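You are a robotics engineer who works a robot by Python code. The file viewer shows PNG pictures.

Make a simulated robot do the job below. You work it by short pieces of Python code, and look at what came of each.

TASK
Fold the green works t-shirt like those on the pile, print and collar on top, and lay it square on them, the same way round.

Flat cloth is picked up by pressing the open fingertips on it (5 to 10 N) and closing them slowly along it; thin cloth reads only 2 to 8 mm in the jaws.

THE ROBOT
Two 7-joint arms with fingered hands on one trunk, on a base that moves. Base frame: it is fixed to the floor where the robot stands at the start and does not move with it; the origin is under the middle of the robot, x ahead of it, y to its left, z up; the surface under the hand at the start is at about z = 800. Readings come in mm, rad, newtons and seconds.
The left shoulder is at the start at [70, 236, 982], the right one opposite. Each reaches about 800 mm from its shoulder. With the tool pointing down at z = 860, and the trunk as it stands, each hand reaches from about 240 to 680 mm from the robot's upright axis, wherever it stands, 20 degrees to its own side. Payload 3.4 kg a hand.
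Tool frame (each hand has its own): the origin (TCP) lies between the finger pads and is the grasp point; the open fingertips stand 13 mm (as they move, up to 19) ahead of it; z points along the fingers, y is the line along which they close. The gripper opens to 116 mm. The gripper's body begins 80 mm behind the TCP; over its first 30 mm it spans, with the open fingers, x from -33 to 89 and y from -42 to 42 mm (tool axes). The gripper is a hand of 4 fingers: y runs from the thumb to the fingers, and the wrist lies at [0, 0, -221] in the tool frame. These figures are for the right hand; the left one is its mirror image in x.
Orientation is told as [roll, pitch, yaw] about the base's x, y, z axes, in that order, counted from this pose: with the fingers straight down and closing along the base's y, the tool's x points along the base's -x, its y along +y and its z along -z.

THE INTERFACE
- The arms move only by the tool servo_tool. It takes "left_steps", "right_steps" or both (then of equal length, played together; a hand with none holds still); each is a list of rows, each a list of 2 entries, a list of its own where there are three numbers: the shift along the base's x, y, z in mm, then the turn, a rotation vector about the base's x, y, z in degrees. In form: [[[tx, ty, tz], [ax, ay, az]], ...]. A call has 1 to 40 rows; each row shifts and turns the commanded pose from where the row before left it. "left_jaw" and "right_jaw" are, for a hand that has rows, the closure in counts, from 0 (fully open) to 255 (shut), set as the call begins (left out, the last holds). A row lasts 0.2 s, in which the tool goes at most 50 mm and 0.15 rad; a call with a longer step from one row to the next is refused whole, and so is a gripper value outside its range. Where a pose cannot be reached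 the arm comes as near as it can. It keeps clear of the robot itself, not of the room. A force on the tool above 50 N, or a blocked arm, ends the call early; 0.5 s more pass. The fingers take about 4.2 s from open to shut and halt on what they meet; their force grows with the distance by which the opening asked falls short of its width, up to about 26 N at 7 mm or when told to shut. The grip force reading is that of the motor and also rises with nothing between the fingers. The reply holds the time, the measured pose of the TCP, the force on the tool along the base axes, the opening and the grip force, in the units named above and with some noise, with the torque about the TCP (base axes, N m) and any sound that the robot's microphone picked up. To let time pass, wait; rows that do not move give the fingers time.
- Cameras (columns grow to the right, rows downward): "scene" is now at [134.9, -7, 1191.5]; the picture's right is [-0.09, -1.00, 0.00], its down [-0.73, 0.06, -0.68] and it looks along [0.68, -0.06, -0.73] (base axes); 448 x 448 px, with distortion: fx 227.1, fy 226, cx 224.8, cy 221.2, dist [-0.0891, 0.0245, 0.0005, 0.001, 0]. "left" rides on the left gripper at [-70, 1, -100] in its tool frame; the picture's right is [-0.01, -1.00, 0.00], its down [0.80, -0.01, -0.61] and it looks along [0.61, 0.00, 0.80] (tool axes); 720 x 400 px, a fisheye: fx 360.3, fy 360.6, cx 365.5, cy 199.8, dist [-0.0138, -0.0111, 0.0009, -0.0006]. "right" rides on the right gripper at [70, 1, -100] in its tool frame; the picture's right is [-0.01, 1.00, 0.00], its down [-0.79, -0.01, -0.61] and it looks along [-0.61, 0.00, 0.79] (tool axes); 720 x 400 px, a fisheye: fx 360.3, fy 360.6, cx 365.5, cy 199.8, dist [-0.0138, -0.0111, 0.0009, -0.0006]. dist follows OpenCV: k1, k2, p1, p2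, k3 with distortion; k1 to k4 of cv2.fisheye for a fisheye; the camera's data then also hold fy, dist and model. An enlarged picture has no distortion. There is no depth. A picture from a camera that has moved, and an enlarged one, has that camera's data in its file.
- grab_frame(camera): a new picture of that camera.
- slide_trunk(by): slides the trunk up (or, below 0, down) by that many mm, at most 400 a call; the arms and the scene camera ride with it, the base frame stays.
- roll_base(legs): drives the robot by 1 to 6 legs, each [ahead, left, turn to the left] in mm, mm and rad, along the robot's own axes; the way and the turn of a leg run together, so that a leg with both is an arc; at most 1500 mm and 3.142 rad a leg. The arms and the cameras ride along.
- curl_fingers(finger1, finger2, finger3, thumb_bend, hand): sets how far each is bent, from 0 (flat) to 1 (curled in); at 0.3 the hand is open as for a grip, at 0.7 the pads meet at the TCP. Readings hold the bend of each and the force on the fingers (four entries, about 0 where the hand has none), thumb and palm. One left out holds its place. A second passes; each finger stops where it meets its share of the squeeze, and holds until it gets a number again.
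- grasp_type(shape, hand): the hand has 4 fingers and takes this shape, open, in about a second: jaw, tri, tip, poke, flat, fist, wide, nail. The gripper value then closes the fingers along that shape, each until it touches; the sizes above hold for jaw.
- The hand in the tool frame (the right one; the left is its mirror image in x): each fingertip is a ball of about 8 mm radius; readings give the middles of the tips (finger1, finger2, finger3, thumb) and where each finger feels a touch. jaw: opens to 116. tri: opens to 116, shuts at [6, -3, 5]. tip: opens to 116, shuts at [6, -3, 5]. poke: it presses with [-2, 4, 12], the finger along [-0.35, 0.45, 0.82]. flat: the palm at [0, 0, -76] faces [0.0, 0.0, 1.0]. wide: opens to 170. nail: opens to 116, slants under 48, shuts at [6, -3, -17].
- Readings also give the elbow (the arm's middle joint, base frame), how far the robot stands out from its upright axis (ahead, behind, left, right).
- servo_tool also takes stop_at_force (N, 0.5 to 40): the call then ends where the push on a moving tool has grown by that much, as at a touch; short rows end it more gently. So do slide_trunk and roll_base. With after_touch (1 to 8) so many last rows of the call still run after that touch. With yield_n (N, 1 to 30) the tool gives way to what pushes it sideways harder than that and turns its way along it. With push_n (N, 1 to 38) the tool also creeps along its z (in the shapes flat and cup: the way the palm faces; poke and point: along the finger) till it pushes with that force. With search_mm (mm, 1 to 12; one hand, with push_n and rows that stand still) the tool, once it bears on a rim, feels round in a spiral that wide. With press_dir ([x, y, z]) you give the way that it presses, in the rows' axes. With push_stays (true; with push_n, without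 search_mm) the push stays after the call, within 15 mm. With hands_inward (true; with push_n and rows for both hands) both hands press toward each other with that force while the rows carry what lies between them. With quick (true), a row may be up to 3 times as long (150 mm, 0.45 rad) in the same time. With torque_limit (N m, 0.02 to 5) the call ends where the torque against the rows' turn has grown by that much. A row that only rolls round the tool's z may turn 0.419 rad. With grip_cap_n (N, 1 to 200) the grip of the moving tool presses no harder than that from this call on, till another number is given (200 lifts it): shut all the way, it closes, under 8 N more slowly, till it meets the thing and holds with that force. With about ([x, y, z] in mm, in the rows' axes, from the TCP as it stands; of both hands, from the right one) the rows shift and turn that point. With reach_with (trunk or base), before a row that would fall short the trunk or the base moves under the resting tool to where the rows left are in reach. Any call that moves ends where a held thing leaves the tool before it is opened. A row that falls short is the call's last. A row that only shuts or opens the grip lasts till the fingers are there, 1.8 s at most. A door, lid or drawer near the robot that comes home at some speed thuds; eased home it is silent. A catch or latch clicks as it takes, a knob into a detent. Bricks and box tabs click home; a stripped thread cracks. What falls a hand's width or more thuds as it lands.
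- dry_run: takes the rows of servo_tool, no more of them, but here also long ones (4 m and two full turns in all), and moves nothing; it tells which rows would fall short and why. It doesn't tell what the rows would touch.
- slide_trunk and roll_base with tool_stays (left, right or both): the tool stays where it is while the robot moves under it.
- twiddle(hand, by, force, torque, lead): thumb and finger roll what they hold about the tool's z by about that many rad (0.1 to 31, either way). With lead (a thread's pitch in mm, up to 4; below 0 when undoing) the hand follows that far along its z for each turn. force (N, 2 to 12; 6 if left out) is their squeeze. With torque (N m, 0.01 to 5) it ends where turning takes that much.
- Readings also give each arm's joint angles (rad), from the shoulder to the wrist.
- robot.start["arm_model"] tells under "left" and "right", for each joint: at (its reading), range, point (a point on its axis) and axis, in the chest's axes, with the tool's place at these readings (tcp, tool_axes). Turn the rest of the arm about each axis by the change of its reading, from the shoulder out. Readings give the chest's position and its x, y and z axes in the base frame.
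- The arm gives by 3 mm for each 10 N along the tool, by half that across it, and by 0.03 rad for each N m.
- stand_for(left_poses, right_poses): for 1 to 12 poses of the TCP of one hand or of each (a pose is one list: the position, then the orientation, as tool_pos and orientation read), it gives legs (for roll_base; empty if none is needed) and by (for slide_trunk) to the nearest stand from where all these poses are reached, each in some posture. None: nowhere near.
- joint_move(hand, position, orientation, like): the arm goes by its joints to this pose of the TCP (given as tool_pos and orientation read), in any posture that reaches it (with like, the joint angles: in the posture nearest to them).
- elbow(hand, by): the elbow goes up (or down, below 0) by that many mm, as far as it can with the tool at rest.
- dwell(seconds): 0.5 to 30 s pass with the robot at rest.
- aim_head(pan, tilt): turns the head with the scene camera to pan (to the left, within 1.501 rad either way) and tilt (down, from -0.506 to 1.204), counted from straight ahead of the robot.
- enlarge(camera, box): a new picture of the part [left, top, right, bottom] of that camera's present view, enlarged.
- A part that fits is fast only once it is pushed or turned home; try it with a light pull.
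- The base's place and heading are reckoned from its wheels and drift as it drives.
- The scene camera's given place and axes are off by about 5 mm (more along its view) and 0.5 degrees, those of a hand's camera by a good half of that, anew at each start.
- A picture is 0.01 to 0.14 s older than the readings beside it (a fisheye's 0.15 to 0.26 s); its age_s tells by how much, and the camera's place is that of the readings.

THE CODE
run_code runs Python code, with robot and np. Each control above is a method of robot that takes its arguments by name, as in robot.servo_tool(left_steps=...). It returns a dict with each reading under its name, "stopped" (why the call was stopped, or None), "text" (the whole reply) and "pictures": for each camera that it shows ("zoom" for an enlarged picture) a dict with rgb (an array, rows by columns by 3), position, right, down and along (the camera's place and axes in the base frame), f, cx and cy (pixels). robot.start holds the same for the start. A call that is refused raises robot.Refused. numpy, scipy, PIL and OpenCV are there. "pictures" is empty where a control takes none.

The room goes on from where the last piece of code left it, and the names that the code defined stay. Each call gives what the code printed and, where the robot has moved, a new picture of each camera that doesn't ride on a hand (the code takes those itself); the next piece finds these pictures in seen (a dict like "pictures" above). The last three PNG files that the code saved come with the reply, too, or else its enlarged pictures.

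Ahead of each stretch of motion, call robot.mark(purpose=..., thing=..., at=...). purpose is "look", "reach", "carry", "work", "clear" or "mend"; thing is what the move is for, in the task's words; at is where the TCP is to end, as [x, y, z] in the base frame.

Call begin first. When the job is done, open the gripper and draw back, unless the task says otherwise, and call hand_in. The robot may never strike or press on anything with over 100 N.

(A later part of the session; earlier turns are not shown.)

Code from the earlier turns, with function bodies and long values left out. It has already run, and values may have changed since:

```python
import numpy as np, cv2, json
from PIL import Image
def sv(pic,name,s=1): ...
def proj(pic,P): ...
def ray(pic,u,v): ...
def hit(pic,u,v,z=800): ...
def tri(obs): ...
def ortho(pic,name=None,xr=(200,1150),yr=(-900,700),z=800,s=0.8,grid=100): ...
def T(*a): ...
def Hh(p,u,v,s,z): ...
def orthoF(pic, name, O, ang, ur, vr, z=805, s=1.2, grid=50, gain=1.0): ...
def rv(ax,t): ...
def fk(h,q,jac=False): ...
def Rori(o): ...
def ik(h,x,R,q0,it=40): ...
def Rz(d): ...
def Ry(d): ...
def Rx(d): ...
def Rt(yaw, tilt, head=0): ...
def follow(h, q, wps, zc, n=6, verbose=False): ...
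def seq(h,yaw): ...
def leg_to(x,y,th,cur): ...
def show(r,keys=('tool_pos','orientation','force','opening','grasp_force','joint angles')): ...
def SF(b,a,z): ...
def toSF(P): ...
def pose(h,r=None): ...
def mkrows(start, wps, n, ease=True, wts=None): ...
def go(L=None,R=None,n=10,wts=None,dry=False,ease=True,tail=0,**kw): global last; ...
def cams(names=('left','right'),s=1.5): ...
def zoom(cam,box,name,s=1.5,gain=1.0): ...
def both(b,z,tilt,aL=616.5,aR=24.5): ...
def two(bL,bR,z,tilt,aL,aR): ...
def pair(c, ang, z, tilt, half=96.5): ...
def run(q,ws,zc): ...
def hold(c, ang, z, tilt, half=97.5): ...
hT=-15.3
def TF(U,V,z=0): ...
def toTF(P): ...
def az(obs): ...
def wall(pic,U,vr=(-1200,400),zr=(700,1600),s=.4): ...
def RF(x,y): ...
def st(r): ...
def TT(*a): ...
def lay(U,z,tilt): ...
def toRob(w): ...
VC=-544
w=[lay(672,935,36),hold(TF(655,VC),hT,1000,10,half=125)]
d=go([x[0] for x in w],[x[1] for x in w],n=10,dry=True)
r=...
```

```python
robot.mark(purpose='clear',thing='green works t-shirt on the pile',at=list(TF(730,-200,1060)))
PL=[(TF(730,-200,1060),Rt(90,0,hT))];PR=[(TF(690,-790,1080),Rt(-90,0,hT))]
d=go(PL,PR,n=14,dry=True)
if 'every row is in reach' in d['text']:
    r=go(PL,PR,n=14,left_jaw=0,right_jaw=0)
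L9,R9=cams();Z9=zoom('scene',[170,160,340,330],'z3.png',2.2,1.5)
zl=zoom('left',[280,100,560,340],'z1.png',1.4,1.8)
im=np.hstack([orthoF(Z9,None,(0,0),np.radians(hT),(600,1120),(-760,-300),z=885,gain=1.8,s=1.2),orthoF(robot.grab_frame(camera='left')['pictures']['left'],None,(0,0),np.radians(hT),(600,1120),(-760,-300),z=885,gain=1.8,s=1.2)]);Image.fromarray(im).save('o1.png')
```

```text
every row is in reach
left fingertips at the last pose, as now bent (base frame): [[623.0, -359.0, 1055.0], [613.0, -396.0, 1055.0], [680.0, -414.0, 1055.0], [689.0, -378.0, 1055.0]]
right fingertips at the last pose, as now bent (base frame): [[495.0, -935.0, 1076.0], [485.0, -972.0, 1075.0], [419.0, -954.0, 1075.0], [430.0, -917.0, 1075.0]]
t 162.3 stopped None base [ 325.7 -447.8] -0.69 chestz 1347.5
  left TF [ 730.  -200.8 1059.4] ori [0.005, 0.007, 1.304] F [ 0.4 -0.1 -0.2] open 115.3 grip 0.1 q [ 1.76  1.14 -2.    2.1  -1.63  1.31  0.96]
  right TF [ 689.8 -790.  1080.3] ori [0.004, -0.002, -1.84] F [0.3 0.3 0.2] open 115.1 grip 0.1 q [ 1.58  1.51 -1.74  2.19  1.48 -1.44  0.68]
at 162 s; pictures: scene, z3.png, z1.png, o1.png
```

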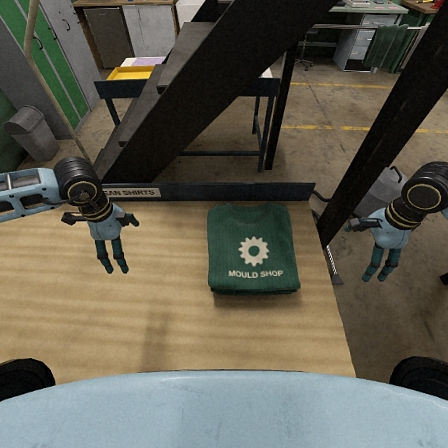

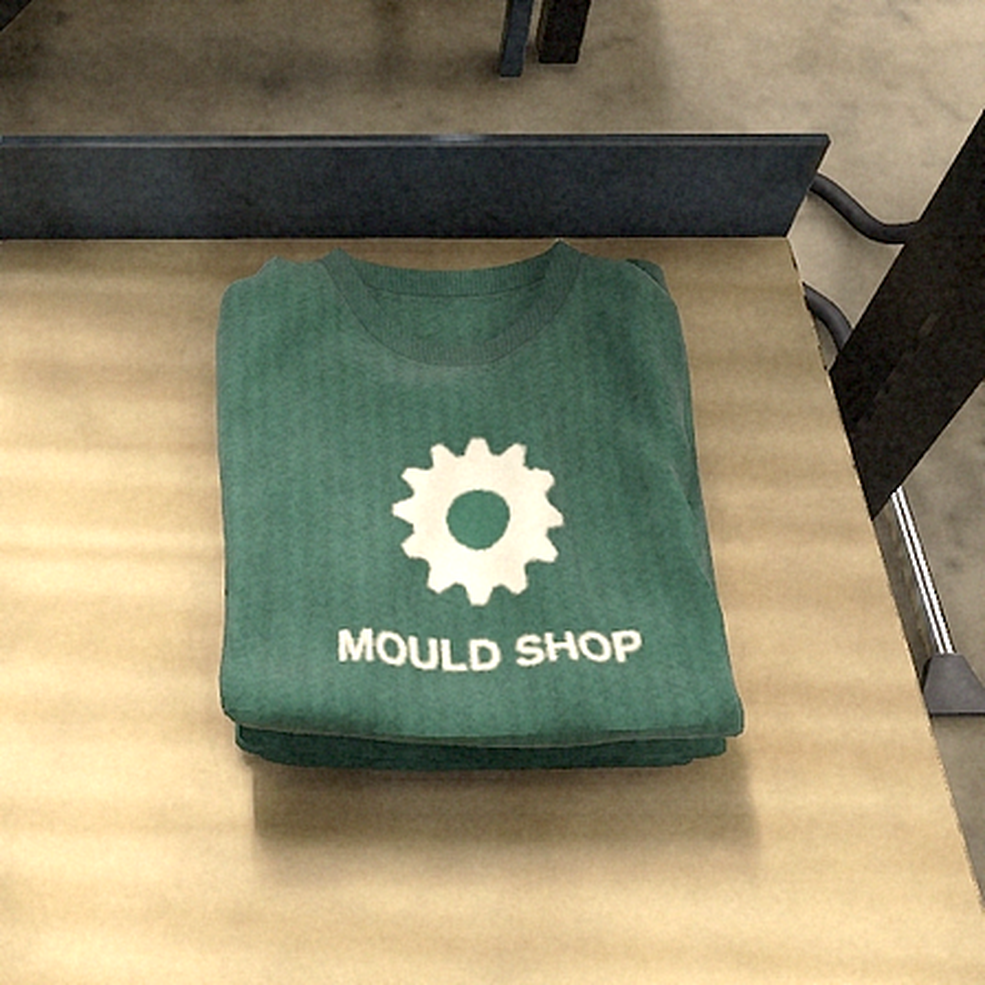

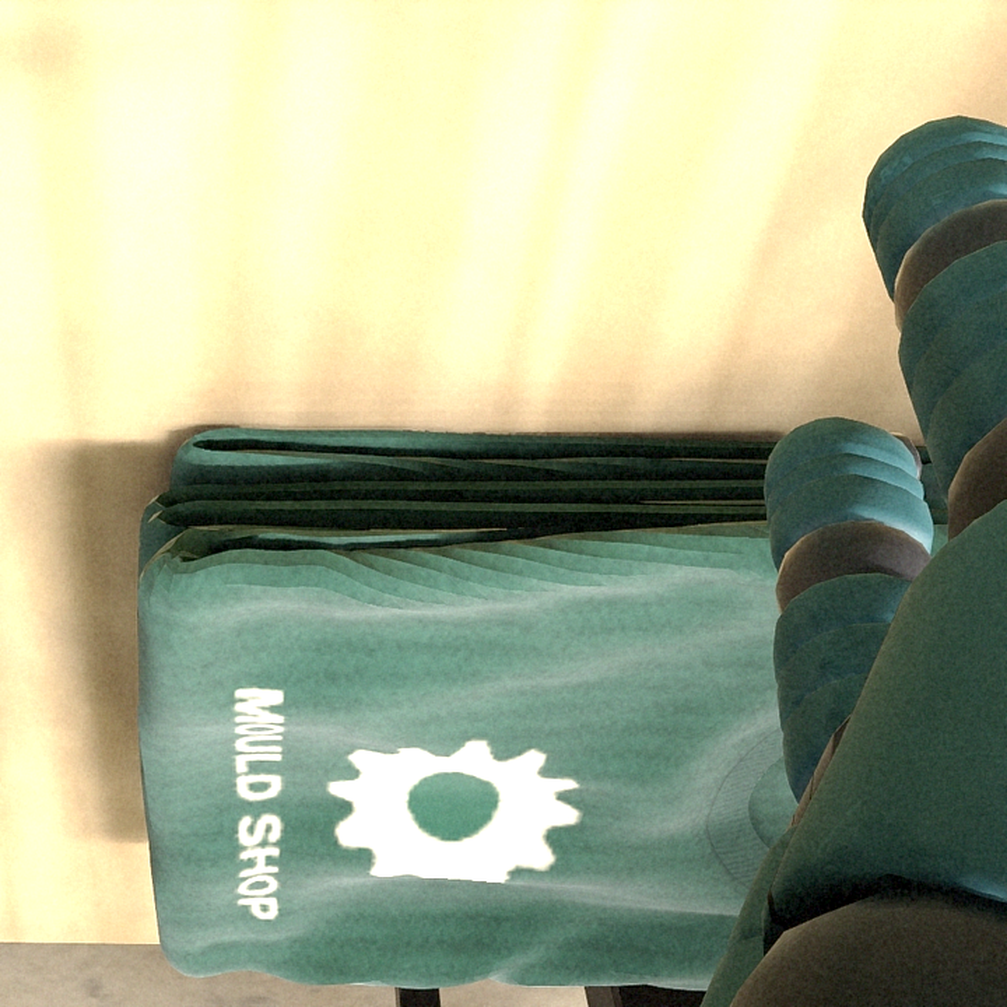

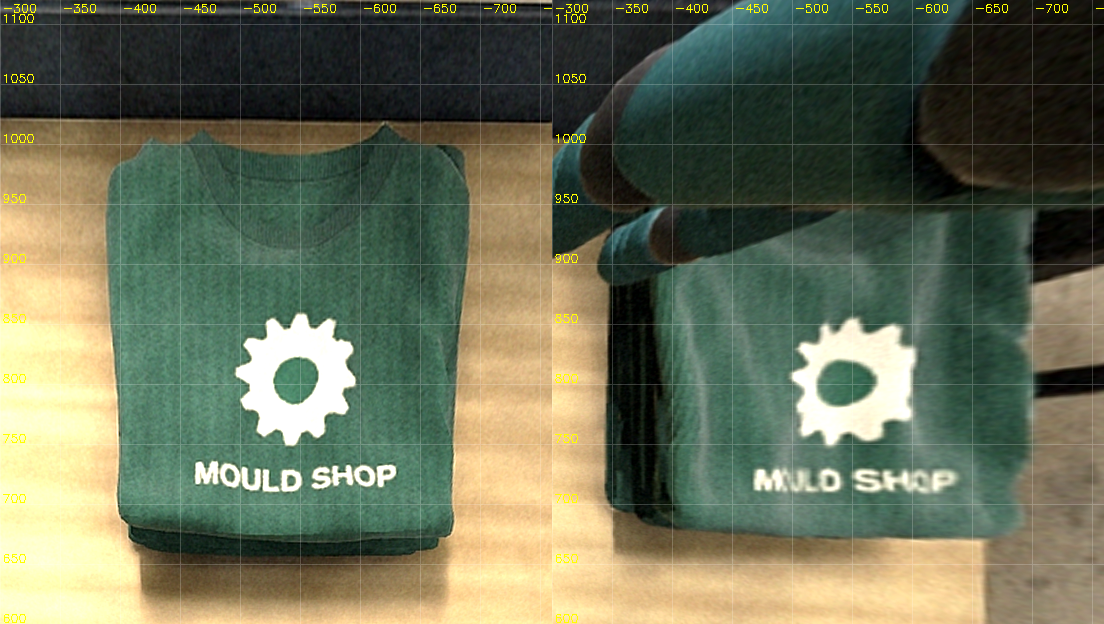

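Request:
hand_in()

```text
Handed in.
```

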